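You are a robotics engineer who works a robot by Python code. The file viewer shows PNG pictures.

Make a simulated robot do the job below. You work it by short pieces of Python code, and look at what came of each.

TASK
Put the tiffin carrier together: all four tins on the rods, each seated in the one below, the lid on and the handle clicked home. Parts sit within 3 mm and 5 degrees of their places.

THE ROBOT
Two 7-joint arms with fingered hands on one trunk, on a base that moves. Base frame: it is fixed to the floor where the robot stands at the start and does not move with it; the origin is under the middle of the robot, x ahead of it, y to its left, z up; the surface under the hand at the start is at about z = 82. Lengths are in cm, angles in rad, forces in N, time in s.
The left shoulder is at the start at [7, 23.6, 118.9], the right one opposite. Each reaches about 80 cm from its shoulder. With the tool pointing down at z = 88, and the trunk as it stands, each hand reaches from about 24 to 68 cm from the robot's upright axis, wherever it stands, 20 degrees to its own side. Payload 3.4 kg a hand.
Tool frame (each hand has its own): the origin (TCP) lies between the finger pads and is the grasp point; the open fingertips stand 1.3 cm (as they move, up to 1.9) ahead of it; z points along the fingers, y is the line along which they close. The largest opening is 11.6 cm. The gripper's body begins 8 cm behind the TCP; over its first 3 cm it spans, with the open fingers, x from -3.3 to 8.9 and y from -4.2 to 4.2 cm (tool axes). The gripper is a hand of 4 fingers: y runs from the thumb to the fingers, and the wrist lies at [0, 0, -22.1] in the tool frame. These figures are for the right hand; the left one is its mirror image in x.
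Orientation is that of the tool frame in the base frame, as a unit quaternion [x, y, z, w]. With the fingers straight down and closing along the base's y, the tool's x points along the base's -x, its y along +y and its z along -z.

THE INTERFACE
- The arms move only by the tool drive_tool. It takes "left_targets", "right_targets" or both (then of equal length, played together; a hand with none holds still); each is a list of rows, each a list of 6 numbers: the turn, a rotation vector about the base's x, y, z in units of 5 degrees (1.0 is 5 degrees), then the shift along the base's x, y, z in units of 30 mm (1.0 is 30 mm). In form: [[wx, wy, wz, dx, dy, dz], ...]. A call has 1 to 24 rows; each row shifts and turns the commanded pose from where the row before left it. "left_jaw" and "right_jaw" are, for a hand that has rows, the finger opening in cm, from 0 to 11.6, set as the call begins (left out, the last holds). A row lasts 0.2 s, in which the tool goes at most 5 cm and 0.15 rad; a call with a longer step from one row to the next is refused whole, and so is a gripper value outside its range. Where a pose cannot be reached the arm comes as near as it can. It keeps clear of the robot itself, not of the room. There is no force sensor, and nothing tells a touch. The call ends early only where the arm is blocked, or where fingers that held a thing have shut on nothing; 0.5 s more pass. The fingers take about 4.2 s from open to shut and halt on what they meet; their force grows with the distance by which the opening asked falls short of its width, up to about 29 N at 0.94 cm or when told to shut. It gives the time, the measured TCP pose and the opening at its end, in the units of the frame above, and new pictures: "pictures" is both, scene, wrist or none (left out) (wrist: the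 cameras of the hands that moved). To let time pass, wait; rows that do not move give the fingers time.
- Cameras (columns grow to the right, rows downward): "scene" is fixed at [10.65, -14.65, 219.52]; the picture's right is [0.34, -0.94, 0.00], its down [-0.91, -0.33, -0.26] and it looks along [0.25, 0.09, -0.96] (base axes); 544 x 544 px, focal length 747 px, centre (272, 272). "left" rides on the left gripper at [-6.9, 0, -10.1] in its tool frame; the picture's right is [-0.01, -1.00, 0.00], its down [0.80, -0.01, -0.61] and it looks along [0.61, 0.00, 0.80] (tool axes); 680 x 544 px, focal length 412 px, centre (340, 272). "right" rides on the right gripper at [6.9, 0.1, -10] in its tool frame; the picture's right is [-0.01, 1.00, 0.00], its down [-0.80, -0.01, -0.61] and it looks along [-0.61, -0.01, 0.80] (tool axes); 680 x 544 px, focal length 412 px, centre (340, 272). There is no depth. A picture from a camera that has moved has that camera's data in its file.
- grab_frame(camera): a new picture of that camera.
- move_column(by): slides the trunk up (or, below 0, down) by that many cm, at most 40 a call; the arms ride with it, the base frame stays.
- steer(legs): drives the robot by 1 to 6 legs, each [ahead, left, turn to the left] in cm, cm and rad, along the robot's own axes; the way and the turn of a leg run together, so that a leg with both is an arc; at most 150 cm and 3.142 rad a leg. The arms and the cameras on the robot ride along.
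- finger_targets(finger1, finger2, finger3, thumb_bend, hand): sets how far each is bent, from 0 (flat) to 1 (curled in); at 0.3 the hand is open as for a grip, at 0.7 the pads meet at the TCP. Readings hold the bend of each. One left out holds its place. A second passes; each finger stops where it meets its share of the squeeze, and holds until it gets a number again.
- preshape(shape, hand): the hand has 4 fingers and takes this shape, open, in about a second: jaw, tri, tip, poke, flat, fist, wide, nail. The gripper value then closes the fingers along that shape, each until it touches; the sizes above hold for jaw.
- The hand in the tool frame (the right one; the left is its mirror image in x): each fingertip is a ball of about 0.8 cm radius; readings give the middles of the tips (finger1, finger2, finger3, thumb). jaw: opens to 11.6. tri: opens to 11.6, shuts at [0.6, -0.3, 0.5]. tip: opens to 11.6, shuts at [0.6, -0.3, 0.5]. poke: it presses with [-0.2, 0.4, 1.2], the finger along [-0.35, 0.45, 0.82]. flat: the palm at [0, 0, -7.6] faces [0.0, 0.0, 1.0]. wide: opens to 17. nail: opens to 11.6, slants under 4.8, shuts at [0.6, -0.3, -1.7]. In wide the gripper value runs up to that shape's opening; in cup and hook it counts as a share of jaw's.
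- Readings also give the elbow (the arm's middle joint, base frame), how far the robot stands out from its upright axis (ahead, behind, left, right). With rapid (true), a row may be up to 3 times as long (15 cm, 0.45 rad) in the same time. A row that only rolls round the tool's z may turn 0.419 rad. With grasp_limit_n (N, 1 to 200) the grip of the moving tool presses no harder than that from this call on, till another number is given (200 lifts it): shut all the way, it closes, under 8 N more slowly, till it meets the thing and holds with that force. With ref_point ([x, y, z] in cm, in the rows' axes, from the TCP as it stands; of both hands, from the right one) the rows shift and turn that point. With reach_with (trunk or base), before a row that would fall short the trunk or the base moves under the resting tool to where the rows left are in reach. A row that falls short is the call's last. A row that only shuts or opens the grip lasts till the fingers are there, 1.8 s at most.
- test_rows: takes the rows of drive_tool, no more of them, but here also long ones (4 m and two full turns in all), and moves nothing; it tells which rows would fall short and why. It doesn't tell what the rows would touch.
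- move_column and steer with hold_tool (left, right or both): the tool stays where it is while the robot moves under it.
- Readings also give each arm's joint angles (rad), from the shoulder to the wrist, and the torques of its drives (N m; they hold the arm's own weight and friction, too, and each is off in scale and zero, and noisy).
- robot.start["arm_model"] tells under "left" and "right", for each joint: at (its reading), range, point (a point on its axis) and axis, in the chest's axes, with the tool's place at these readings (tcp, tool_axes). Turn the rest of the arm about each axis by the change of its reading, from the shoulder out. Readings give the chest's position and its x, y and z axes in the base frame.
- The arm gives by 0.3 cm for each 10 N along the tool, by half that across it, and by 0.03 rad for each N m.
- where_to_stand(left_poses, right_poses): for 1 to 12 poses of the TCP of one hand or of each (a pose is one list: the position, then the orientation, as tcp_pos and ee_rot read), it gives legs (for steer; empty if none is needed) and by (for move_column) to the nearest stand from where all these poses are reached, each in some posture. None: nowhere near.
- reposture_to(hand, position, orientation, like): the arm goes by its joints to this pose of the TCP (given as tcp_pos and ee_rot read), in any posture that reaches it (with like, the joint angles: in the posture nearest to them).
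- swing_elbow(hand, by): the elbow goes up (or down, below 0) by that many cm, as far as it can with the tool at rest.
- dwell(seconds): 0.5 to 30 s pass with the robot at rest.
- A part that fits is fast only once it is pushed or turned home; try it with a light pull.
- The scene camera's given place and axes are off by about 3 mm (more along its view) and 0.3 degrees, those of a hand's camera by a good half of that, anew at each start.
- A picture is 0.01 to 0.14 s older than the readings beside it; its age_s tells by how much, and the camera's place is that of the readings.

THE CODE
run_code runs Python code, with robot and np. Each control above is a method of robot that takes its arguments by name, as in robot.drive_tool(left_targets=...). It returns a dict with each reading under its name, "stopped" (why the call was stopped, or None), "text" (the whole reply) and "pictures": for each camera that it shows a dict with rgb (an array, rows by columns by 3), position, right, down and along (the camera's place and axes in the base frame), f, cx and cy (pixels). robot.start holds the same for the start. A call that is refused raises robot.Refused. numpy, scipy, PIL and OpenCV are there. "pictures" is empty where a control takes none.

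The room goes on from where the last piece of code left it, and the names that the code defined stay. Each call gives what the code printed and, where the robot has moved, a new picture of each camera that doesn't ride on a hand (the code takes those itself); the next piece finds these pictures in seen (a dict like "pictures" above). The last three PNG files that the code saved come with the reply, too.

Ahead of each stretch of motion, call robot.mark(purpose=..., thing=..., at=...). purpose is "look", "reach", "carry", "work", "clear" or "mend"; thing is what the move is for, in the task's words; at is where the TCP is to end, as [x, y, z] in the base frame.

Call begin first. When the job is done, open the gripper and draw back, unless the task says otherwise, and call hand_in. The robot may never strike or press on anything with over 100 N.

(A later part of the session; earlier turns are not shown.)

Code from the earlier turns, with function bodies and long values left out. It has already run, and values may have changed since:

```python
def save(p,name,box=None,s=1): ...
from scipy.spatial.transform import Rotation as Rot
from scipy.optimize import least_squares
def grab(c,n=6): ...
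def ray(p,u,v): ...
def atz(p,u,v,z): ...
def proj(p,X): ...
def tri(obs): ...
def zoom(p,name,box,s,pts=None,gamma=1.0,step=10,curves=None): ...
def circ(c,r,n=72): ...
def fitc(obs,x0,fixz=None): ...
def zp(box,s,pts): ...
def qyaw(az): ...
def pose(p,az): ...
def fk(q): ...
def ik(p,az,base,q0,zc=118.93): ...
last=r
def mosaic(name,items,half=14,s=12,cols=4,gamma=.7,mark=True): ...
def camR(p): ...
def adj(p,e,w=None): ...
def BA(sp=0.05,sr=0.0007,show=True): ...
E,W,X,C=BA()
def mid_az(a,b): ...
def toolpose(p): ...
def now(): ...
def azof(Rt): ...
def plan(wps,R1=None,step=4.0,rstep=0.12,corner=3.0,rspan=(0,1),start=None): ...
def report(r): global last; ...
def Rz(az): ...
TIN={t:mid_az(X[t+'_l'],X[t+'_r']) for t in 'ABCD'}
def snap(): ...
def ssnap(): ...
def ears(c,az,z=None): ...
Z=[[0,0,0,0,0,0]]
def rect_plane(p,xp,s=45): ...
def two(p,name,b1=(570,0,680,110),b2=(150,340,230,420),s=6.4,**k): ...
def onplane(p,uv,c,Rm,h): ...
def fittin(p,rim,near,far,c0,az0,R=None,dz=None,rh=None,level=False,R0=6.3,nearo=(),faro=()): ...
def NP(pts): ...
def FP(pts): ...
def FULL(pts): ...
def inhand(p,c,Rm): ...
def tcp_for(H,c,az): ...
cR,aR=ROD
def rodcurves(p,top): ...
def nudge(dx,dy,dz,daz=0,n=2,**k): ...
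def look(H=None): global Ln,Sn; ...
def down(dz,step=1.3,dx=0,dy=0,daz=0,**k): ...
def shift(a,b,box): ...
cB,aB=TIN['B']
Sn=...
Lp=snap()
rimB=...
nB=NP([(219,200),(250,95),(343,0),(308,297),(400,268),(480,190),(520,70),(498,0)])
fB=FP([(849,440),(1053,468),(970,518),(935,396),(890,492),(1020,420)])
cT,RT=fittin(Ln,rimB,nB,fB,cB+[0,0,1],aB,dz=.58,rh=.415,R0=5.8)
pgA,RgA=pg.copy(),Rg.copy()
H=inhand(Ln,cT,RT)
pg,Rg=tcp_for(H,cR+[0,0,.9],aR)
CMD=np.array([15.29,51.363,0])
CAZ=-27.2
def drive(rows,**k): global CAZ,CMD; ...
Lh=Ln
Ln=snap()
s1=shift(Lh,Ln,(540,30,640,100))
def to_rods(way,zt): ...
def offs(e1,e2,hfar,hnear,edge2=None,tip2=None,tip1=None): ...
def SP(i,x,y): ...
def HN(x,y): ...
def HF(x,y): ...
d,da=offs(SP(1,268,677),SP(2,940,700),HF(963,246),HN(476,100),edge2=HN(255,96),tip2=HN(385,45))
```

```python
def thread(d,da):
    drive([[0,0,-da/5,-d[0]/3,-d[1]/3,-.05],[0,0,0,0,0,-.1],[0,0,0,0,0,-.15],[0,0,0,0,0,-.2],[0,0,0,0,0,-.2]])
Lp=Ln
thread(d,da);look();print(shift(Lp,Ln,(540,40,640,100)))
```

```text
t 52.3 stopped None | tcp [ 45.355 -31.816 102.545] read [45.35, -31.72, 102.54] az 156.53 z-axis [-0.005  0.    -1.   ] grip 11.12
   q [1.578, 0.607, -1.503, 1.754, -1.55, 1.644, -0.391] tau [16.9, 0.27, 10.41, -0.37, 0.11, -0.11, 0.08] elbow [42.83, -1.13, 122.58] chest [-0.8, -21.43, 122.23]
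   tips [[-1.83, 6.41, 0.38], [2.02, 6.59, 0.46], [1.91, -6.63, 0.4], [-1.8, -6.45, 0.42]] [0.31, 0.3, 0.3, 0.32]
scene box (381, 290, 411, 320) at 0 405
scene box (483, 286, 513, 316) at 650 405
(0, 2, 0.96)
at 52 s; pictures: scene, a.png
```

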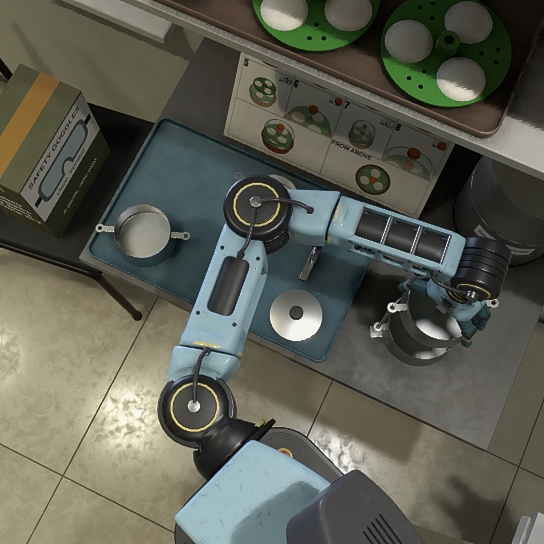

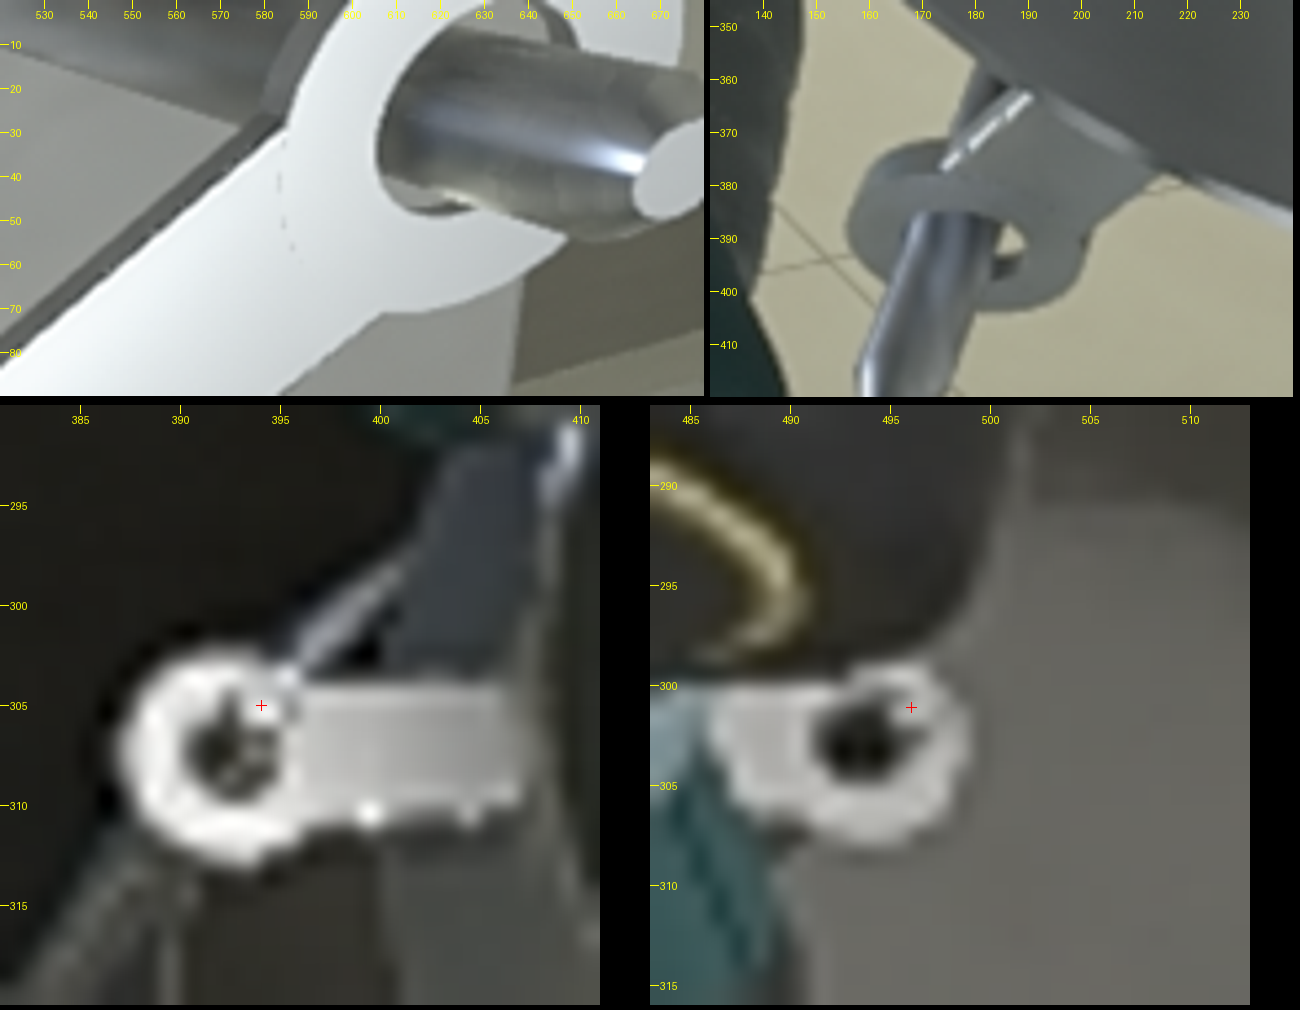

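```python
Lp=Ln
down(10.9,daz=-.4,dx=.03,dy=.02)
look();print(shift(Lp,Ln,(540,50,640,110)),shift(Lp,Ln,(190,365,260,410)))
def stack(name='c.png',rings=()):
    zoom(Sn,name,(355,275,505,380),9,gamma=.65,pts=proj(Sn,[X['rod1t'],X['rod2t'],X['tab1a']]),curves=[proj(Sn,circ([cR[0],cR[1],z],r_,48)) for z,r_ in rings])
stack()
```

```text
t 54.9 stopped None | tcp [ 45.363 -31.68   91.676] read [45.21, -31.73, 91.67] az 155.98 z-axis [-0.001 -0.004 -1.   ] grip 11.15
   q [1.4, 0.597, -1.618, 1.721, -1.731, 1.449, -0.412] tau [17.56, 0.35, 10.4, 0.0, 0.09, -0.09, -0.05] elbow [42.31, -1.23, 117.93] chest [-0.8, -21.43, 122.23]
   tips [[-1.83, 6.41, 0.38], [2.02, 6.59, 0.46], [1.91, -6.63, 0.4], [-1.89, -6.48, 0.29]] [0.31, 0.3, 0.3, 0.32]
scene box (381, 290, 411, 320) at 0 405
scene box (483, 286, 513, 316) at 650 405
(0, -1, 0.99) (1, -1, 0.98)
at 55 s; pictures: scene, a.png, c.png
```

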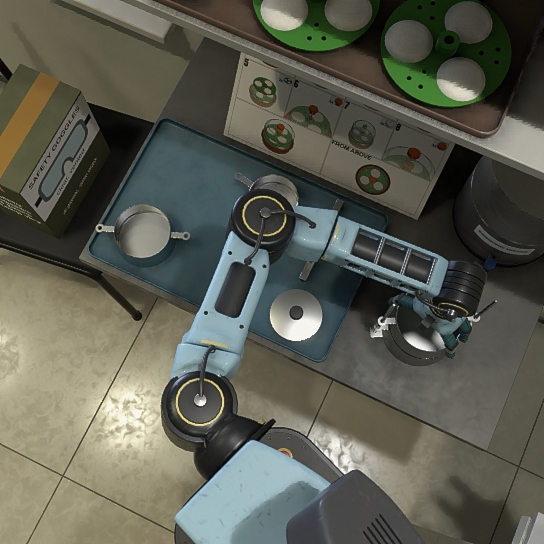

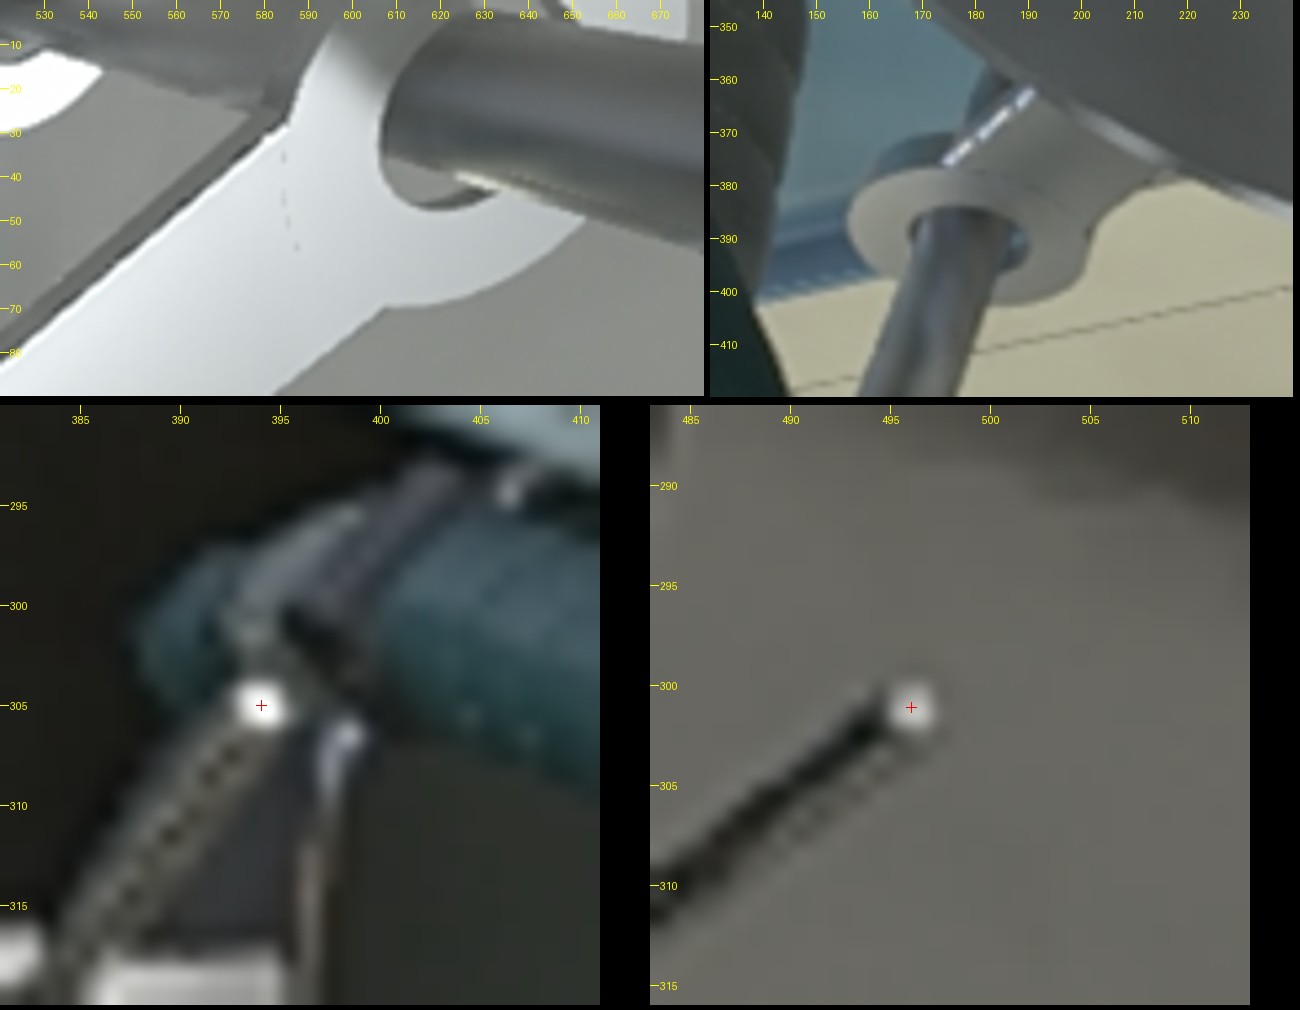

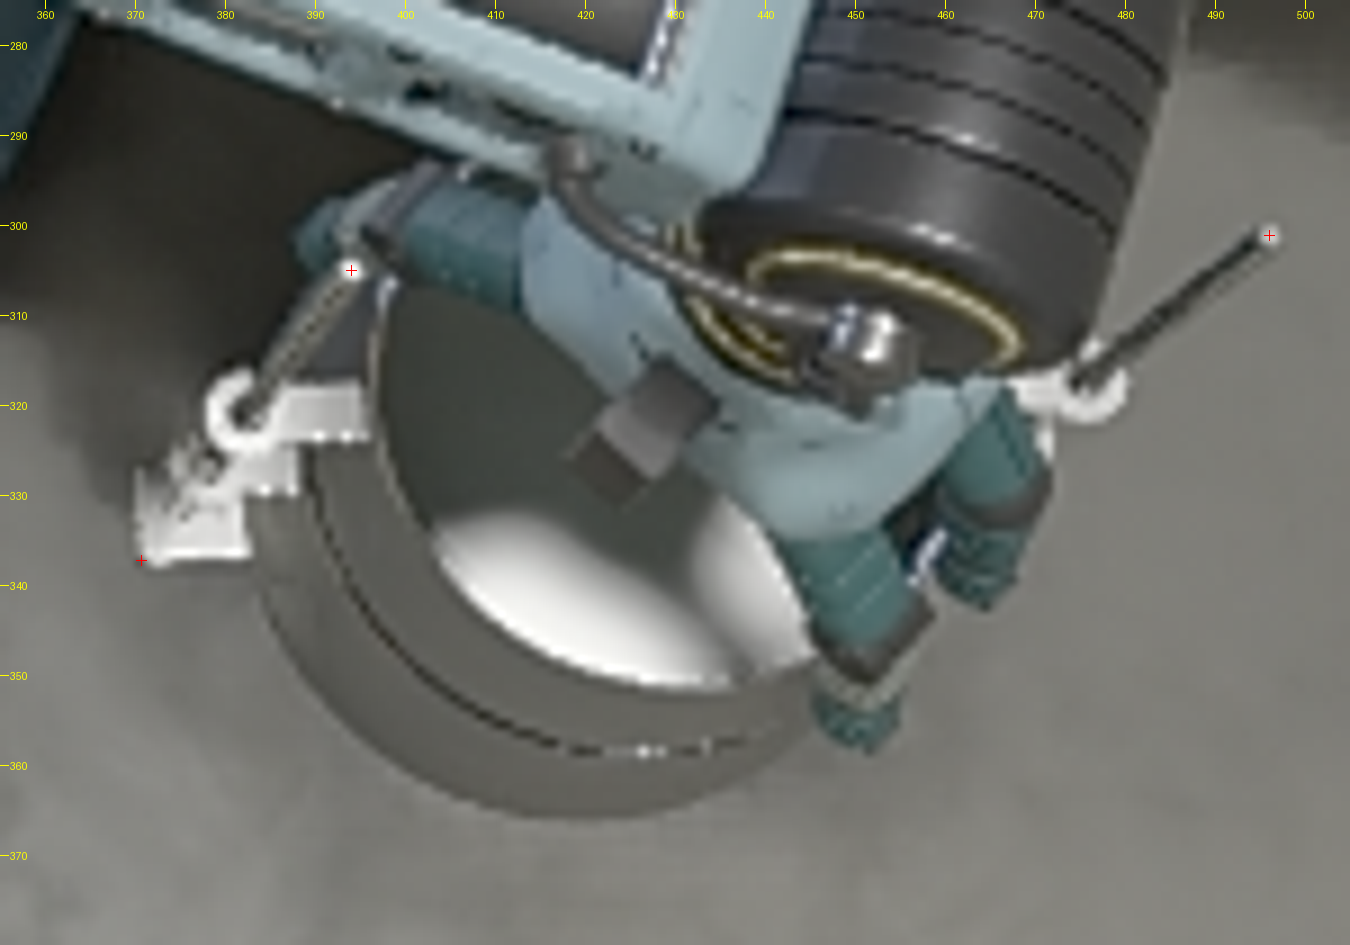

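```python
Lp=Ln
down(.75,step=.35)
look();print(shift(Lp,Ln,(540,50,640,110)),shift(Lp,Ln,(190,365,260,410)))
stack()
zoom(Ln,'b.png',(0,0,680,544),2,step=20,gamma=.8)
```

```text
t 56.4 stopped None | tcp [ 45.228 -31.78   90.865] read [45.3, -31.77, 90.91] az 155.94 z-axis [-0.002 -0.003 -1.   ] grip 11.16
   q [1.388, 0.592, -1.625, 1.71, -1.744, 1.435, -0.412] tau [17.29, 0.0, 10.19, 0.28, 0.08, -0.08, -0.02] elbow [42.59, -1.73, 117.26] chest [-0.8, -21.43, 122.23]
   tips [[-1.83, 6.41, 0.38], [2.02, 6.59, 0.46], [1.91, -6.63, 0.4], [-1.89, -6.48, 0.29]] [0.31, 0.3, 0.3, 0.32]
scene box (381, 290, 411, 320) at 0 405
scene box (483, 286, 513, 316) at 650 405
(0, 0, 1.0) (3, 1, 0.92)
at 56 s; pictures: scene, a.png, c.png, b.png
```

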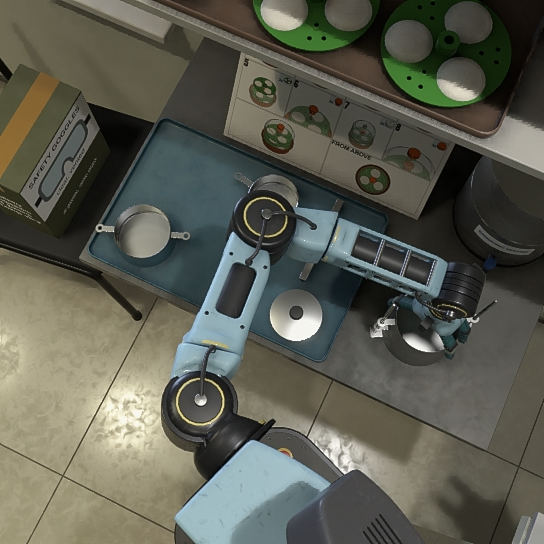

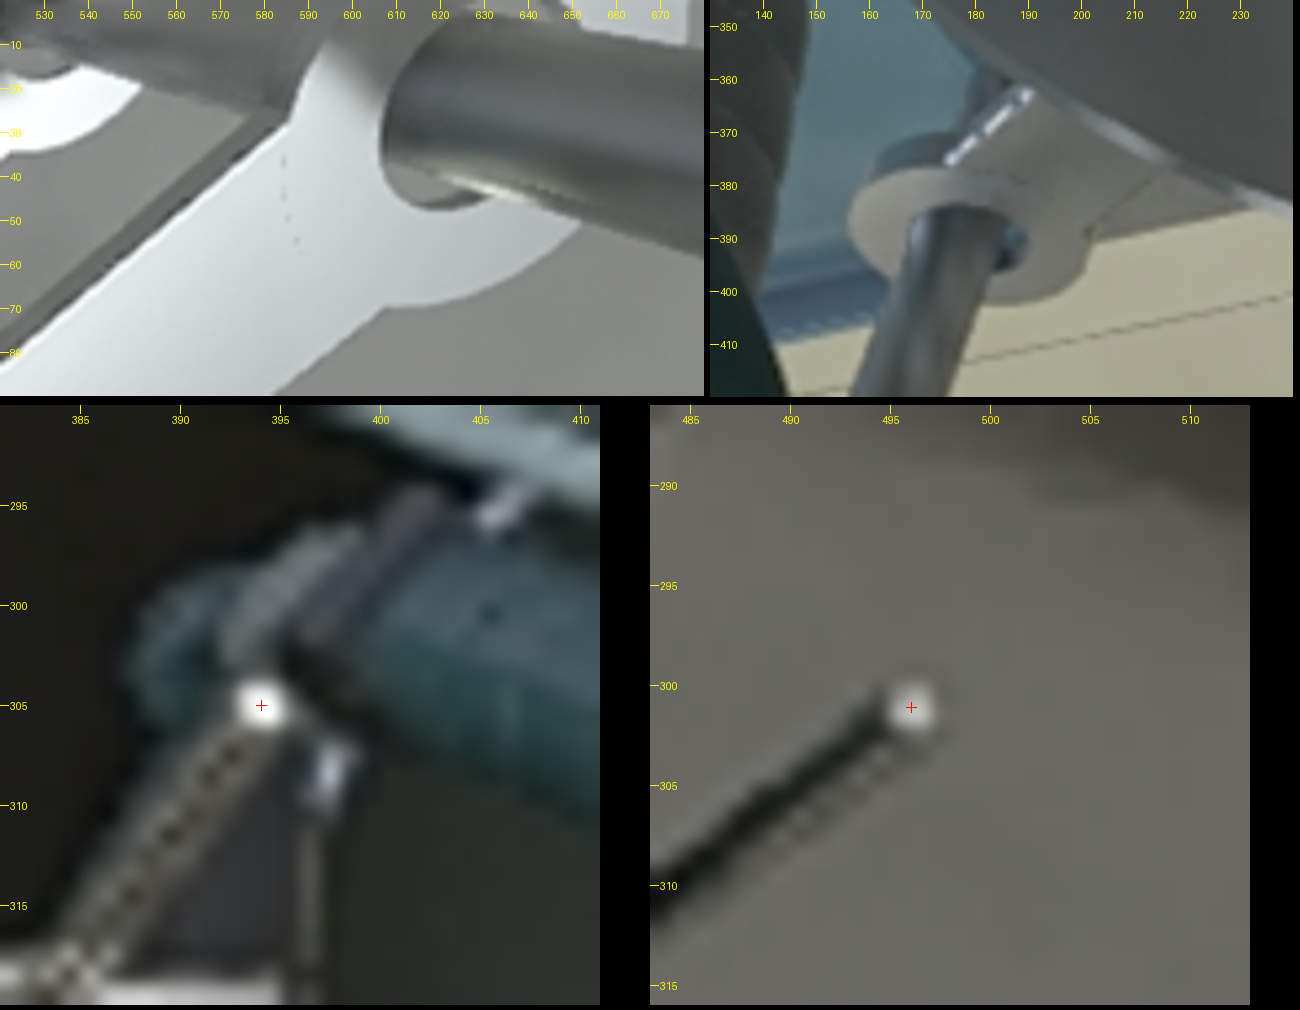

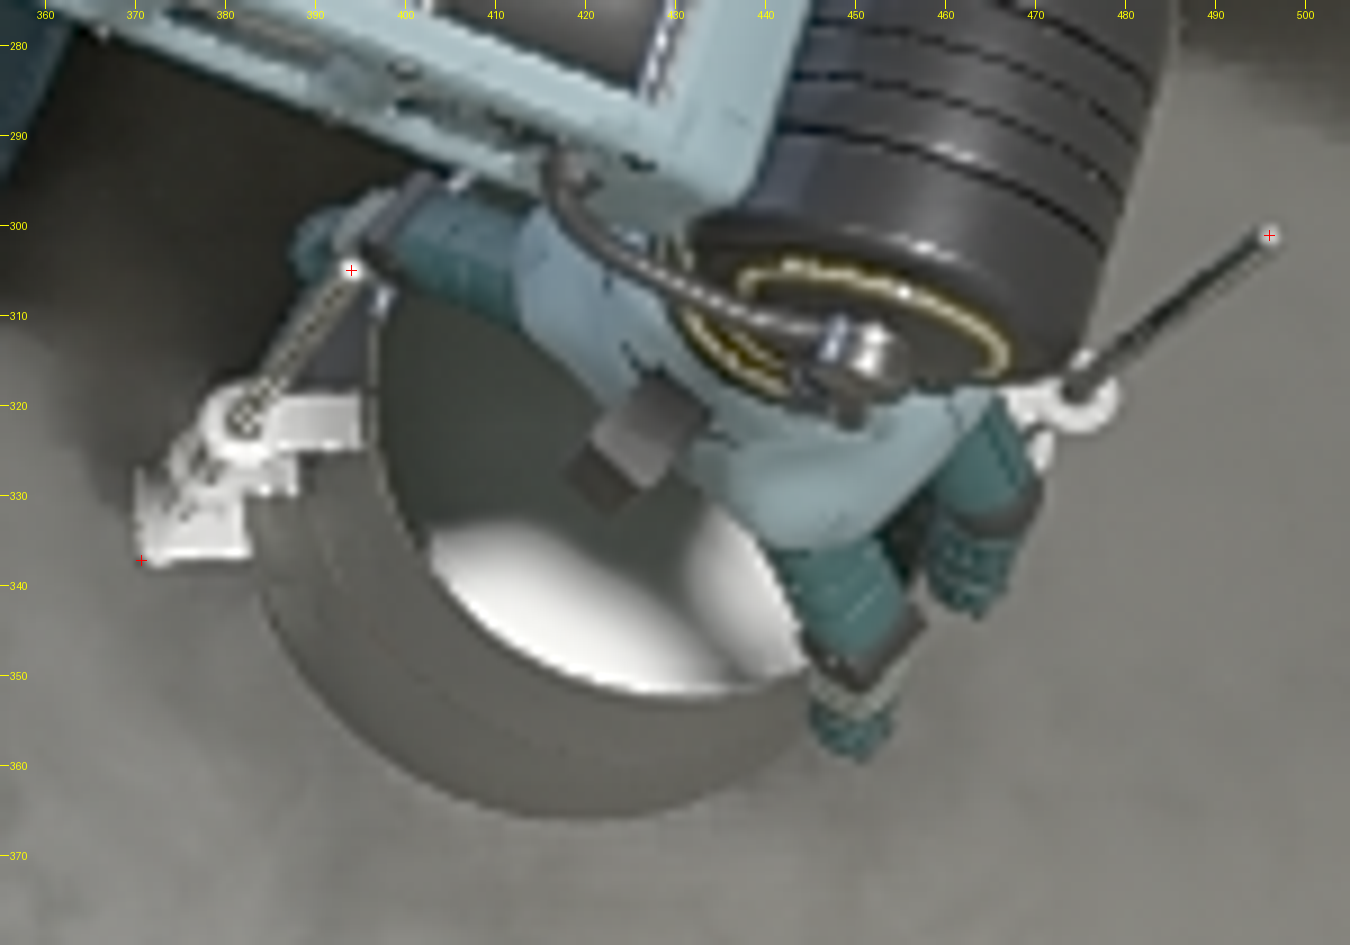

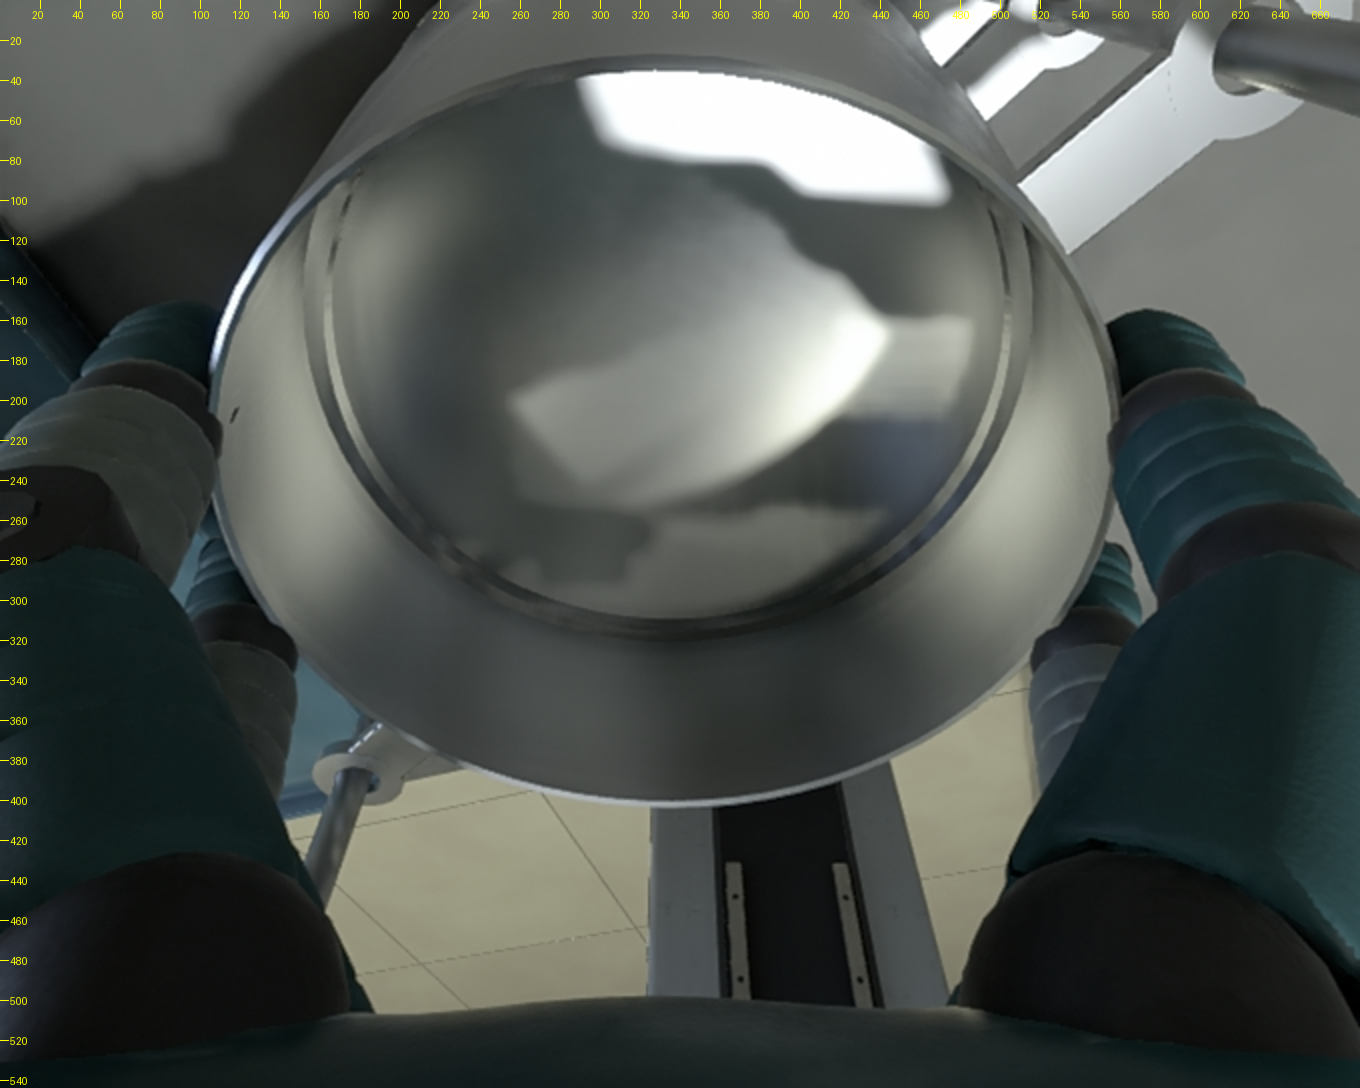

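```python
Lp=Ln
nudge(.03,.03,-.27,n=1)
look();print(shift(Lp,Ln,(540,50,640,110)),shift(Lp,Ln,(155,370,205,405)))
stack()
```

```text
t 57.2 stopped None | tcp [ 45.322 -31.585  90.682] read [45.28, -31.64, 90.73] az 155.93 z-axis [-0.002  0.001 -1.   ] grip 11.12
   q [1.384, 0.592, -1.627, 1.71, -1.747, 1.435, -0.414] tau [15.8, -0.58, 8.85, -0.06, 0.28, -0.12, 0.08] elbow [42.59, -1.73, 117.26] chest [-0.81, -21.43, 122.23]
   tips [[-1.83, 6.41, 0.38], [2.02, 6.59, 0.46], [1.91, -6.63, 0.4], [-1.89, -6.48, 0.29]] [0.31, 0.3, 0.3, 0.32]
scene box (381, 290, 411, 320) at 0 405
scene box (483, 286, 513, 316) at 650 405
(0, -1, 1.0) (0, 2, 0.92)
at 57 s; pictures: scene, a.png, c.png
```

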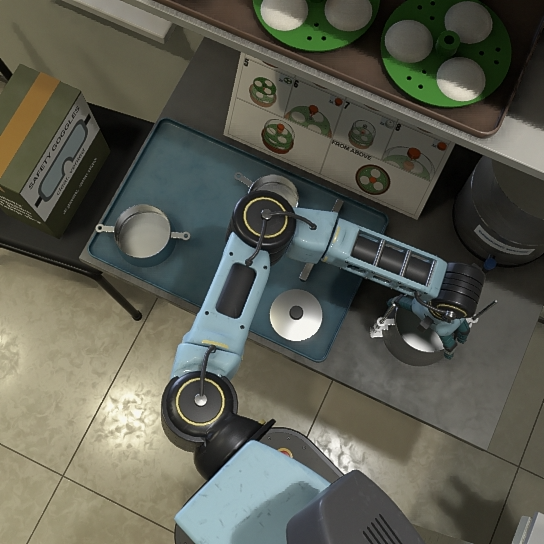

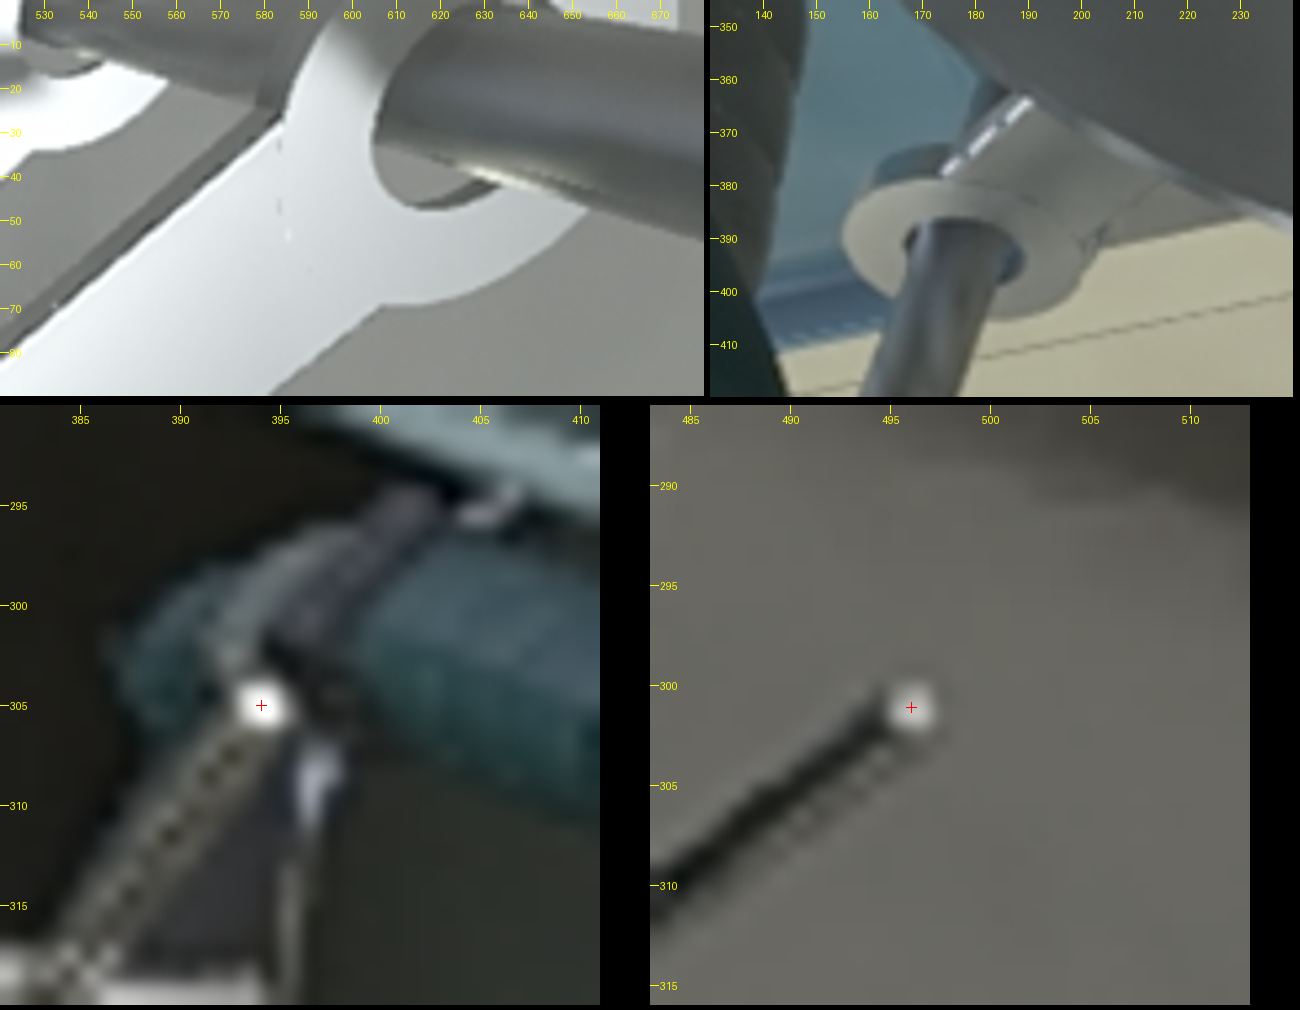

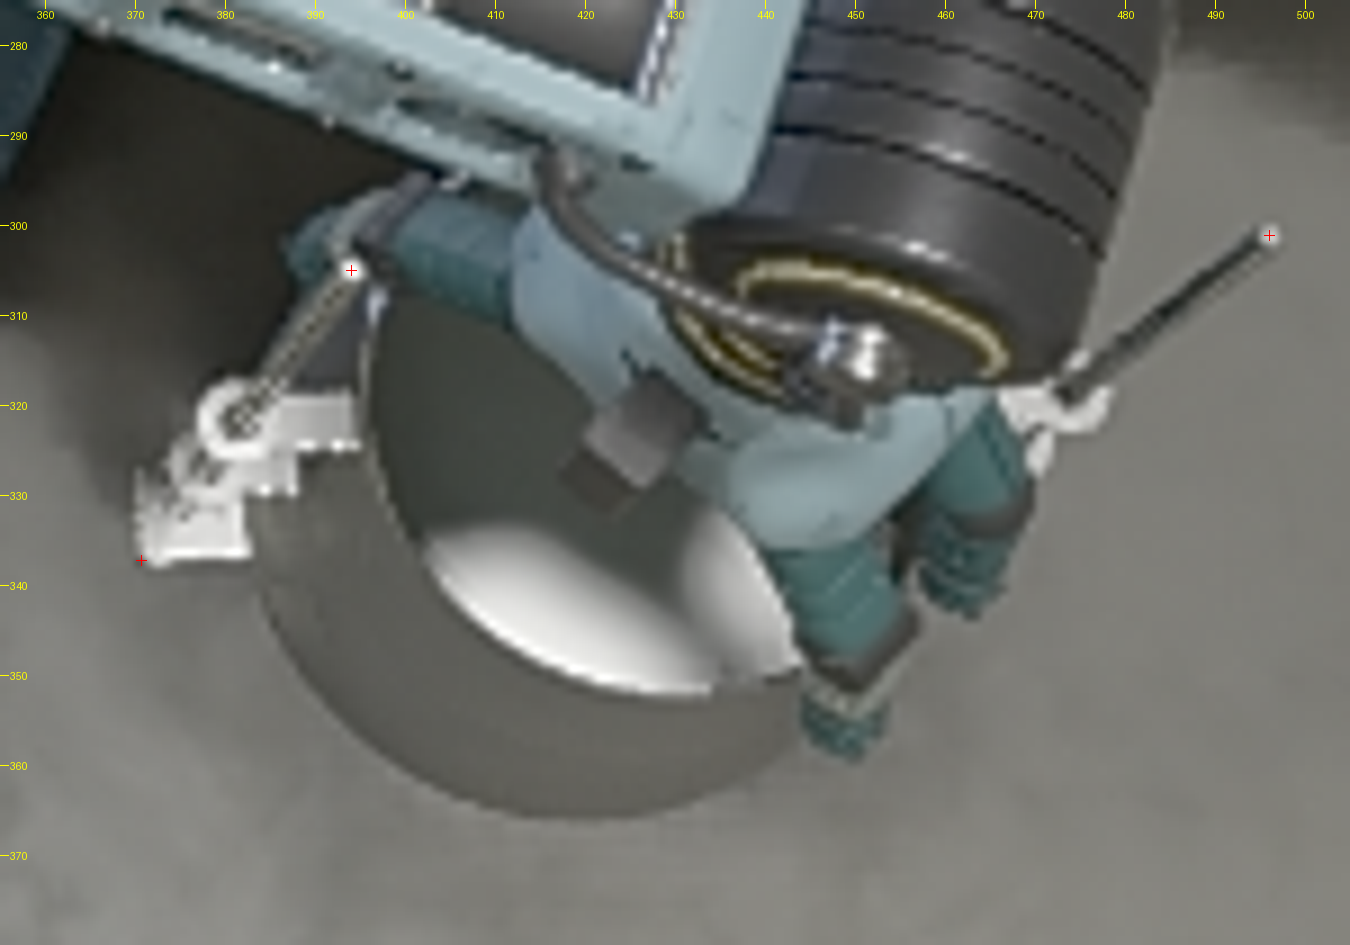

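```python
robot.mark(purpose="clear",thing="second largest tin",at=[45.3,-31.6,108.5])
Lp=Ln
drive(Z,left_jaw=12.8)
LB=snap();s1=shift(Lp,LB,(540,50,640,110));s2=shift(Lp,LB,(155,370,205,405));print(s1,s2,CMD,CAZ)
pgA,RgA=pg.copy(),Rg.copy();CMD=np.zeros(3);CAZ=0.
cC,aC=TIN['C']
if last['left_grip_width']>12.4:
    robot.mark(purpose="reach",thing="third tin",at=[float(cC[0]),float(cC[1]),86.0])
    p0,_=now()
    rows=plan([[p0[0],p0[1],109.5],[46,-13,108.5],[cC[0],cC[1],98],[cC[0],cC[1],90.5]],Rz(aC+44),corner=3,rspan=(.3,.85))
    t=robot.test_rows(left_targets=rows)['text'];print(len(rows),t)
    if 'every row' in t:
        drive(rows,left_jaw=12.2)
        Ln=snap();Sn=ssnap()
        zoom(Ln,'a.png',(0,0,680,544),2,step=20,gamma=.8,pts=proj(Ln,ears(cC,aC)),curves=[proj(Ln,circ([cC[0],cC[1],87.55],5.3))])
        stack(rings=[(92.2,5.8)])
```

```text
t 58.4 stopped None | tcp [ 45.348 -31.627  90.593] read [45.15, -31.6, 90.56] az 155.97 z-axis [-0.005  0.001 -1.   ] grip 12.99
   q [1.384, 0.59, -1.628, 1.705, -1.745, 1.435, -0.415] tau [16.65, 0.07, 9.68, -0.21, 0.12, -0.04, 0.0] elbow [42.62, -1.47, 117.51] chest [-0.83, -21.43, 122.23]
   tips [[-1.93, 7.25, 0.1], [1.9, 7.31, 0.1], [1.98, -7.35, 0.15], [-1.89, -7.17, 0.01]] [0.23, 0.23, 0.23, 0.31]
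(2, 1, 1.0) (0, 2, 0.95) [ 0.094 -0.199  3.464] 0.34293113853522994
22 every row is in reach
left fingertips at the last pose, as now bent (base frame): [[50.1, 27.9, 90.4], [46.9, 30.0, 90.4], [39.2, 17.6, 90.4], [42.5, 15.7, 90.4]]
t 63.4 stopped None | tcp [44.659 22.994 90.473] read [44.63, 22.88, 90.5] az 148.06 z-axis [ 0.004 -0.001 -1.   ] grip 12.05
   q [1.501, 2.107, -1.831, 1.82, -1.62, 1.25, -1.969] tau [0.54, 0.16, 8.76, -0.88, 0.11, -0.12, -0.02] elbow [15.69, 24.56, 122.25] chest [-0.83, -21.24, 122.2]
   tips [[-1.81, 6.93, 0.33], [1.97, 6.92, 0.33], [1.83, -6.9, 0.32], [-1.94, -6.8, 0.32]] [0.27, 0.27, 0.27, 0.3]
at 63 s; pictures: scene, a.png, c.png
```

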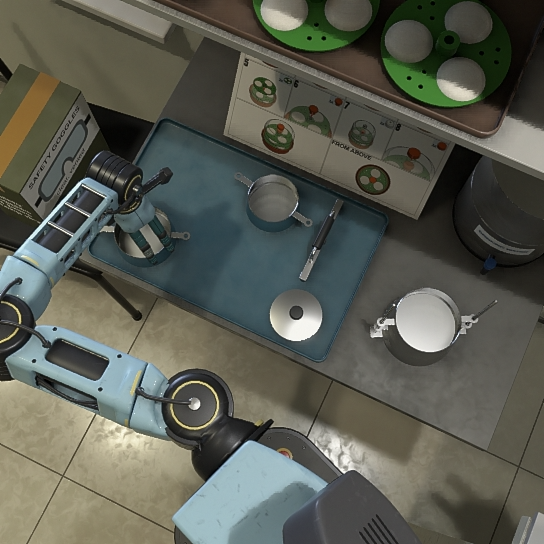

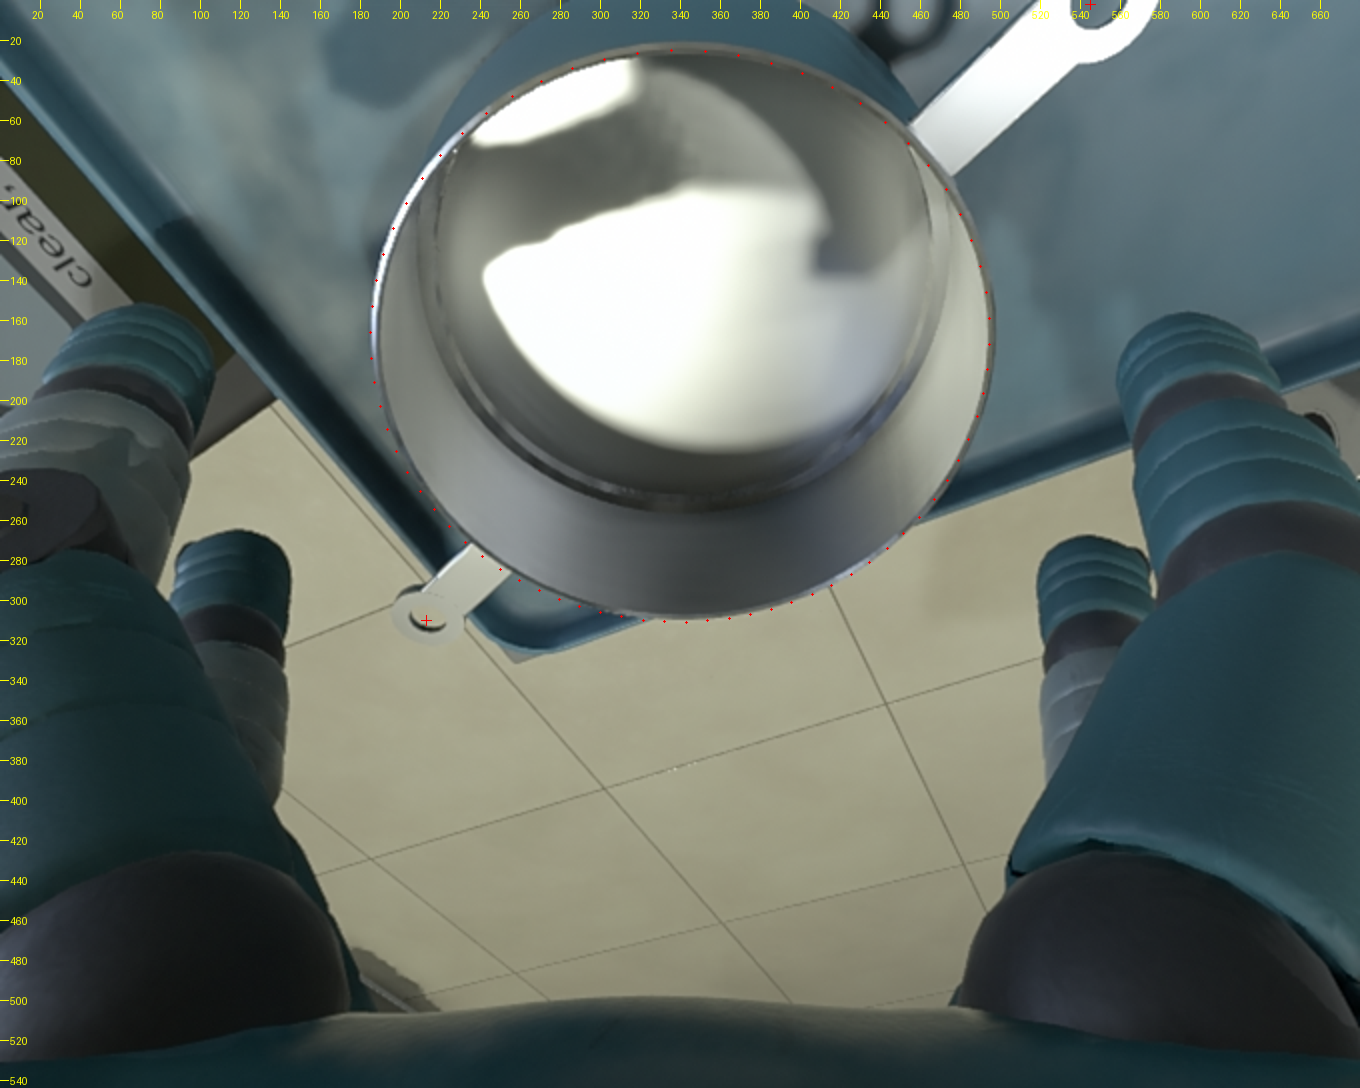

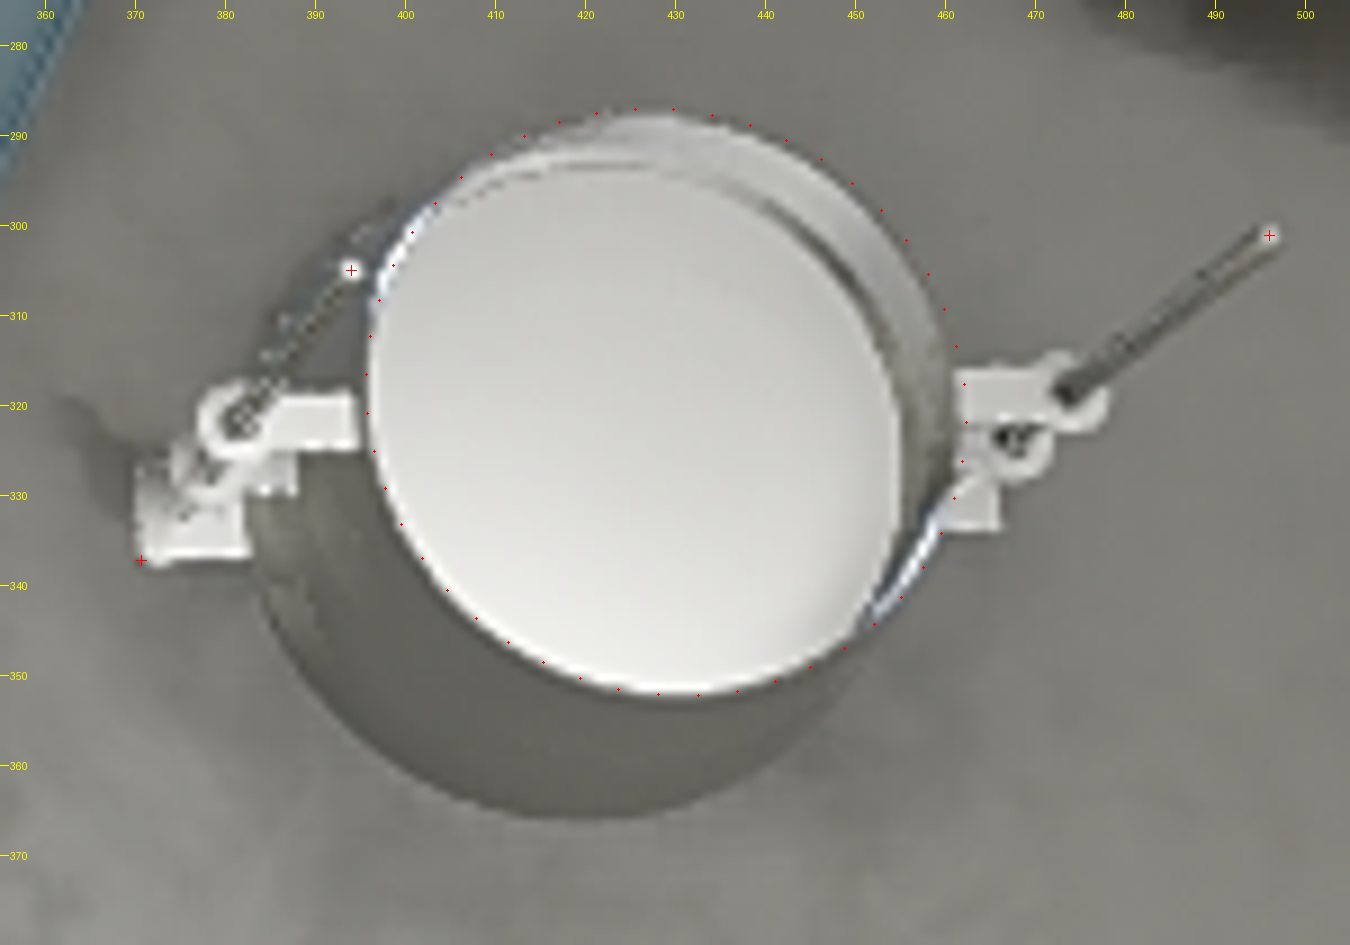

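```python
SB=Sn
down(4.6,step=1.6)
Lp=snap()
drive(Z,left_jaw=9.2,grasp_limit_n=12)
Lq=snap()
robot.mark(purpose="carry",thing="third tin",at=[45.3,-31.7,95.2])
drive([[0,0,0,0,0,.1],[0,0,0,0,0,.25],[0,0,0,0,-.05,.4],[0,0,0,0,-.1,.35]])
Ln=snap()
print(shift(Lp,Lq,(540,30,640,100)),shift(Lp,Lq,(250,370,430,420)),shift(Lq,Ln,(540,30,640,100)),shift(Lq,Ln,(250,370,430,420)))
zoom(Ln,'b.png',(0,0,680,544),2,step=20,gamma=.8)
two(Ln,'c.png')
```

```text
t 65.5 stopped None | tcp [44.751 22.88  85.958] read [44.77, 22.72, 85.96] az 148.10 z-axis [ 0.005 -0.    -1.   ] grip 12.05
   q [1.506, 2.04, -1.974, 1.759, -1.635, 1.108, -1.957] tau [0.32, 1.13, 9.14, -0.71, 0.01, 0.02, -0.06] elbow [17.14, 24.44, 121.61] chest [-0.97, -21.21, 122.19]
   tips [[-1.81, 6.93, 0.33], [1.97, 6.92, 0.33], [1.83, -6.9, 0.32], [-1.94, -6.8, 0.32]] [0.27, 0.27, 0.27, 0.3]
t 66.3 stopped None | tcp [44.775 22.925 85.924] read [44.74, 22.8, 85.98] az 148.10 z-axis [ 0.006 -0.001 -1.   ] grip 10.65
   q [1.506, 2.04, -1.972, 1.759, -1.634, 1.11, -1.957] tau [1.67, 0.08, 7.84, -0.46, 0.41, -0.07, 0.05] elbow [17.14, 24.44, 121.61] chest [-0.99, -21.22, 122.2]
   tips [[-1.9, 5.91, 0.58], [1.93, 5.89, 0.52], [1.9, -5.88, 0.58], [-2.01, -5.81, 0.53]] [0.35, 0.35, 0.35, 0.34]
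t 67.7 stopped None | tcp [44.713 22.452 89.179] read [44.67, 22.3, 89.17] az 148.11 z-axis [ 0.004  0.    -1.   ] grip 10.66
   q [1.518, 2.093, -1.88, 1.822, -1.639, 1.216, -1.948] tau [0.74, 0.8, 9.75, -0.27, 0.21, 0.01, -0.04] elbow [15.96, 24.3, 121.78] chest [-0.94, -21.2, 122.22]
   tips [[-1.9, 5.75, 0.63], [1.88, 5.83, 0.61], [1.9, -5.88, 0.58], [-2.01, -5.81, 0.53]] [0.35, 0.35, 0.35, 0.34]
(-11, 0, 0.99) (-5, -1, 0.99) (-1, 0, 0.98) (1, 0, 0.98)
at 68 s; pictures: scene, b.png, c.png
```

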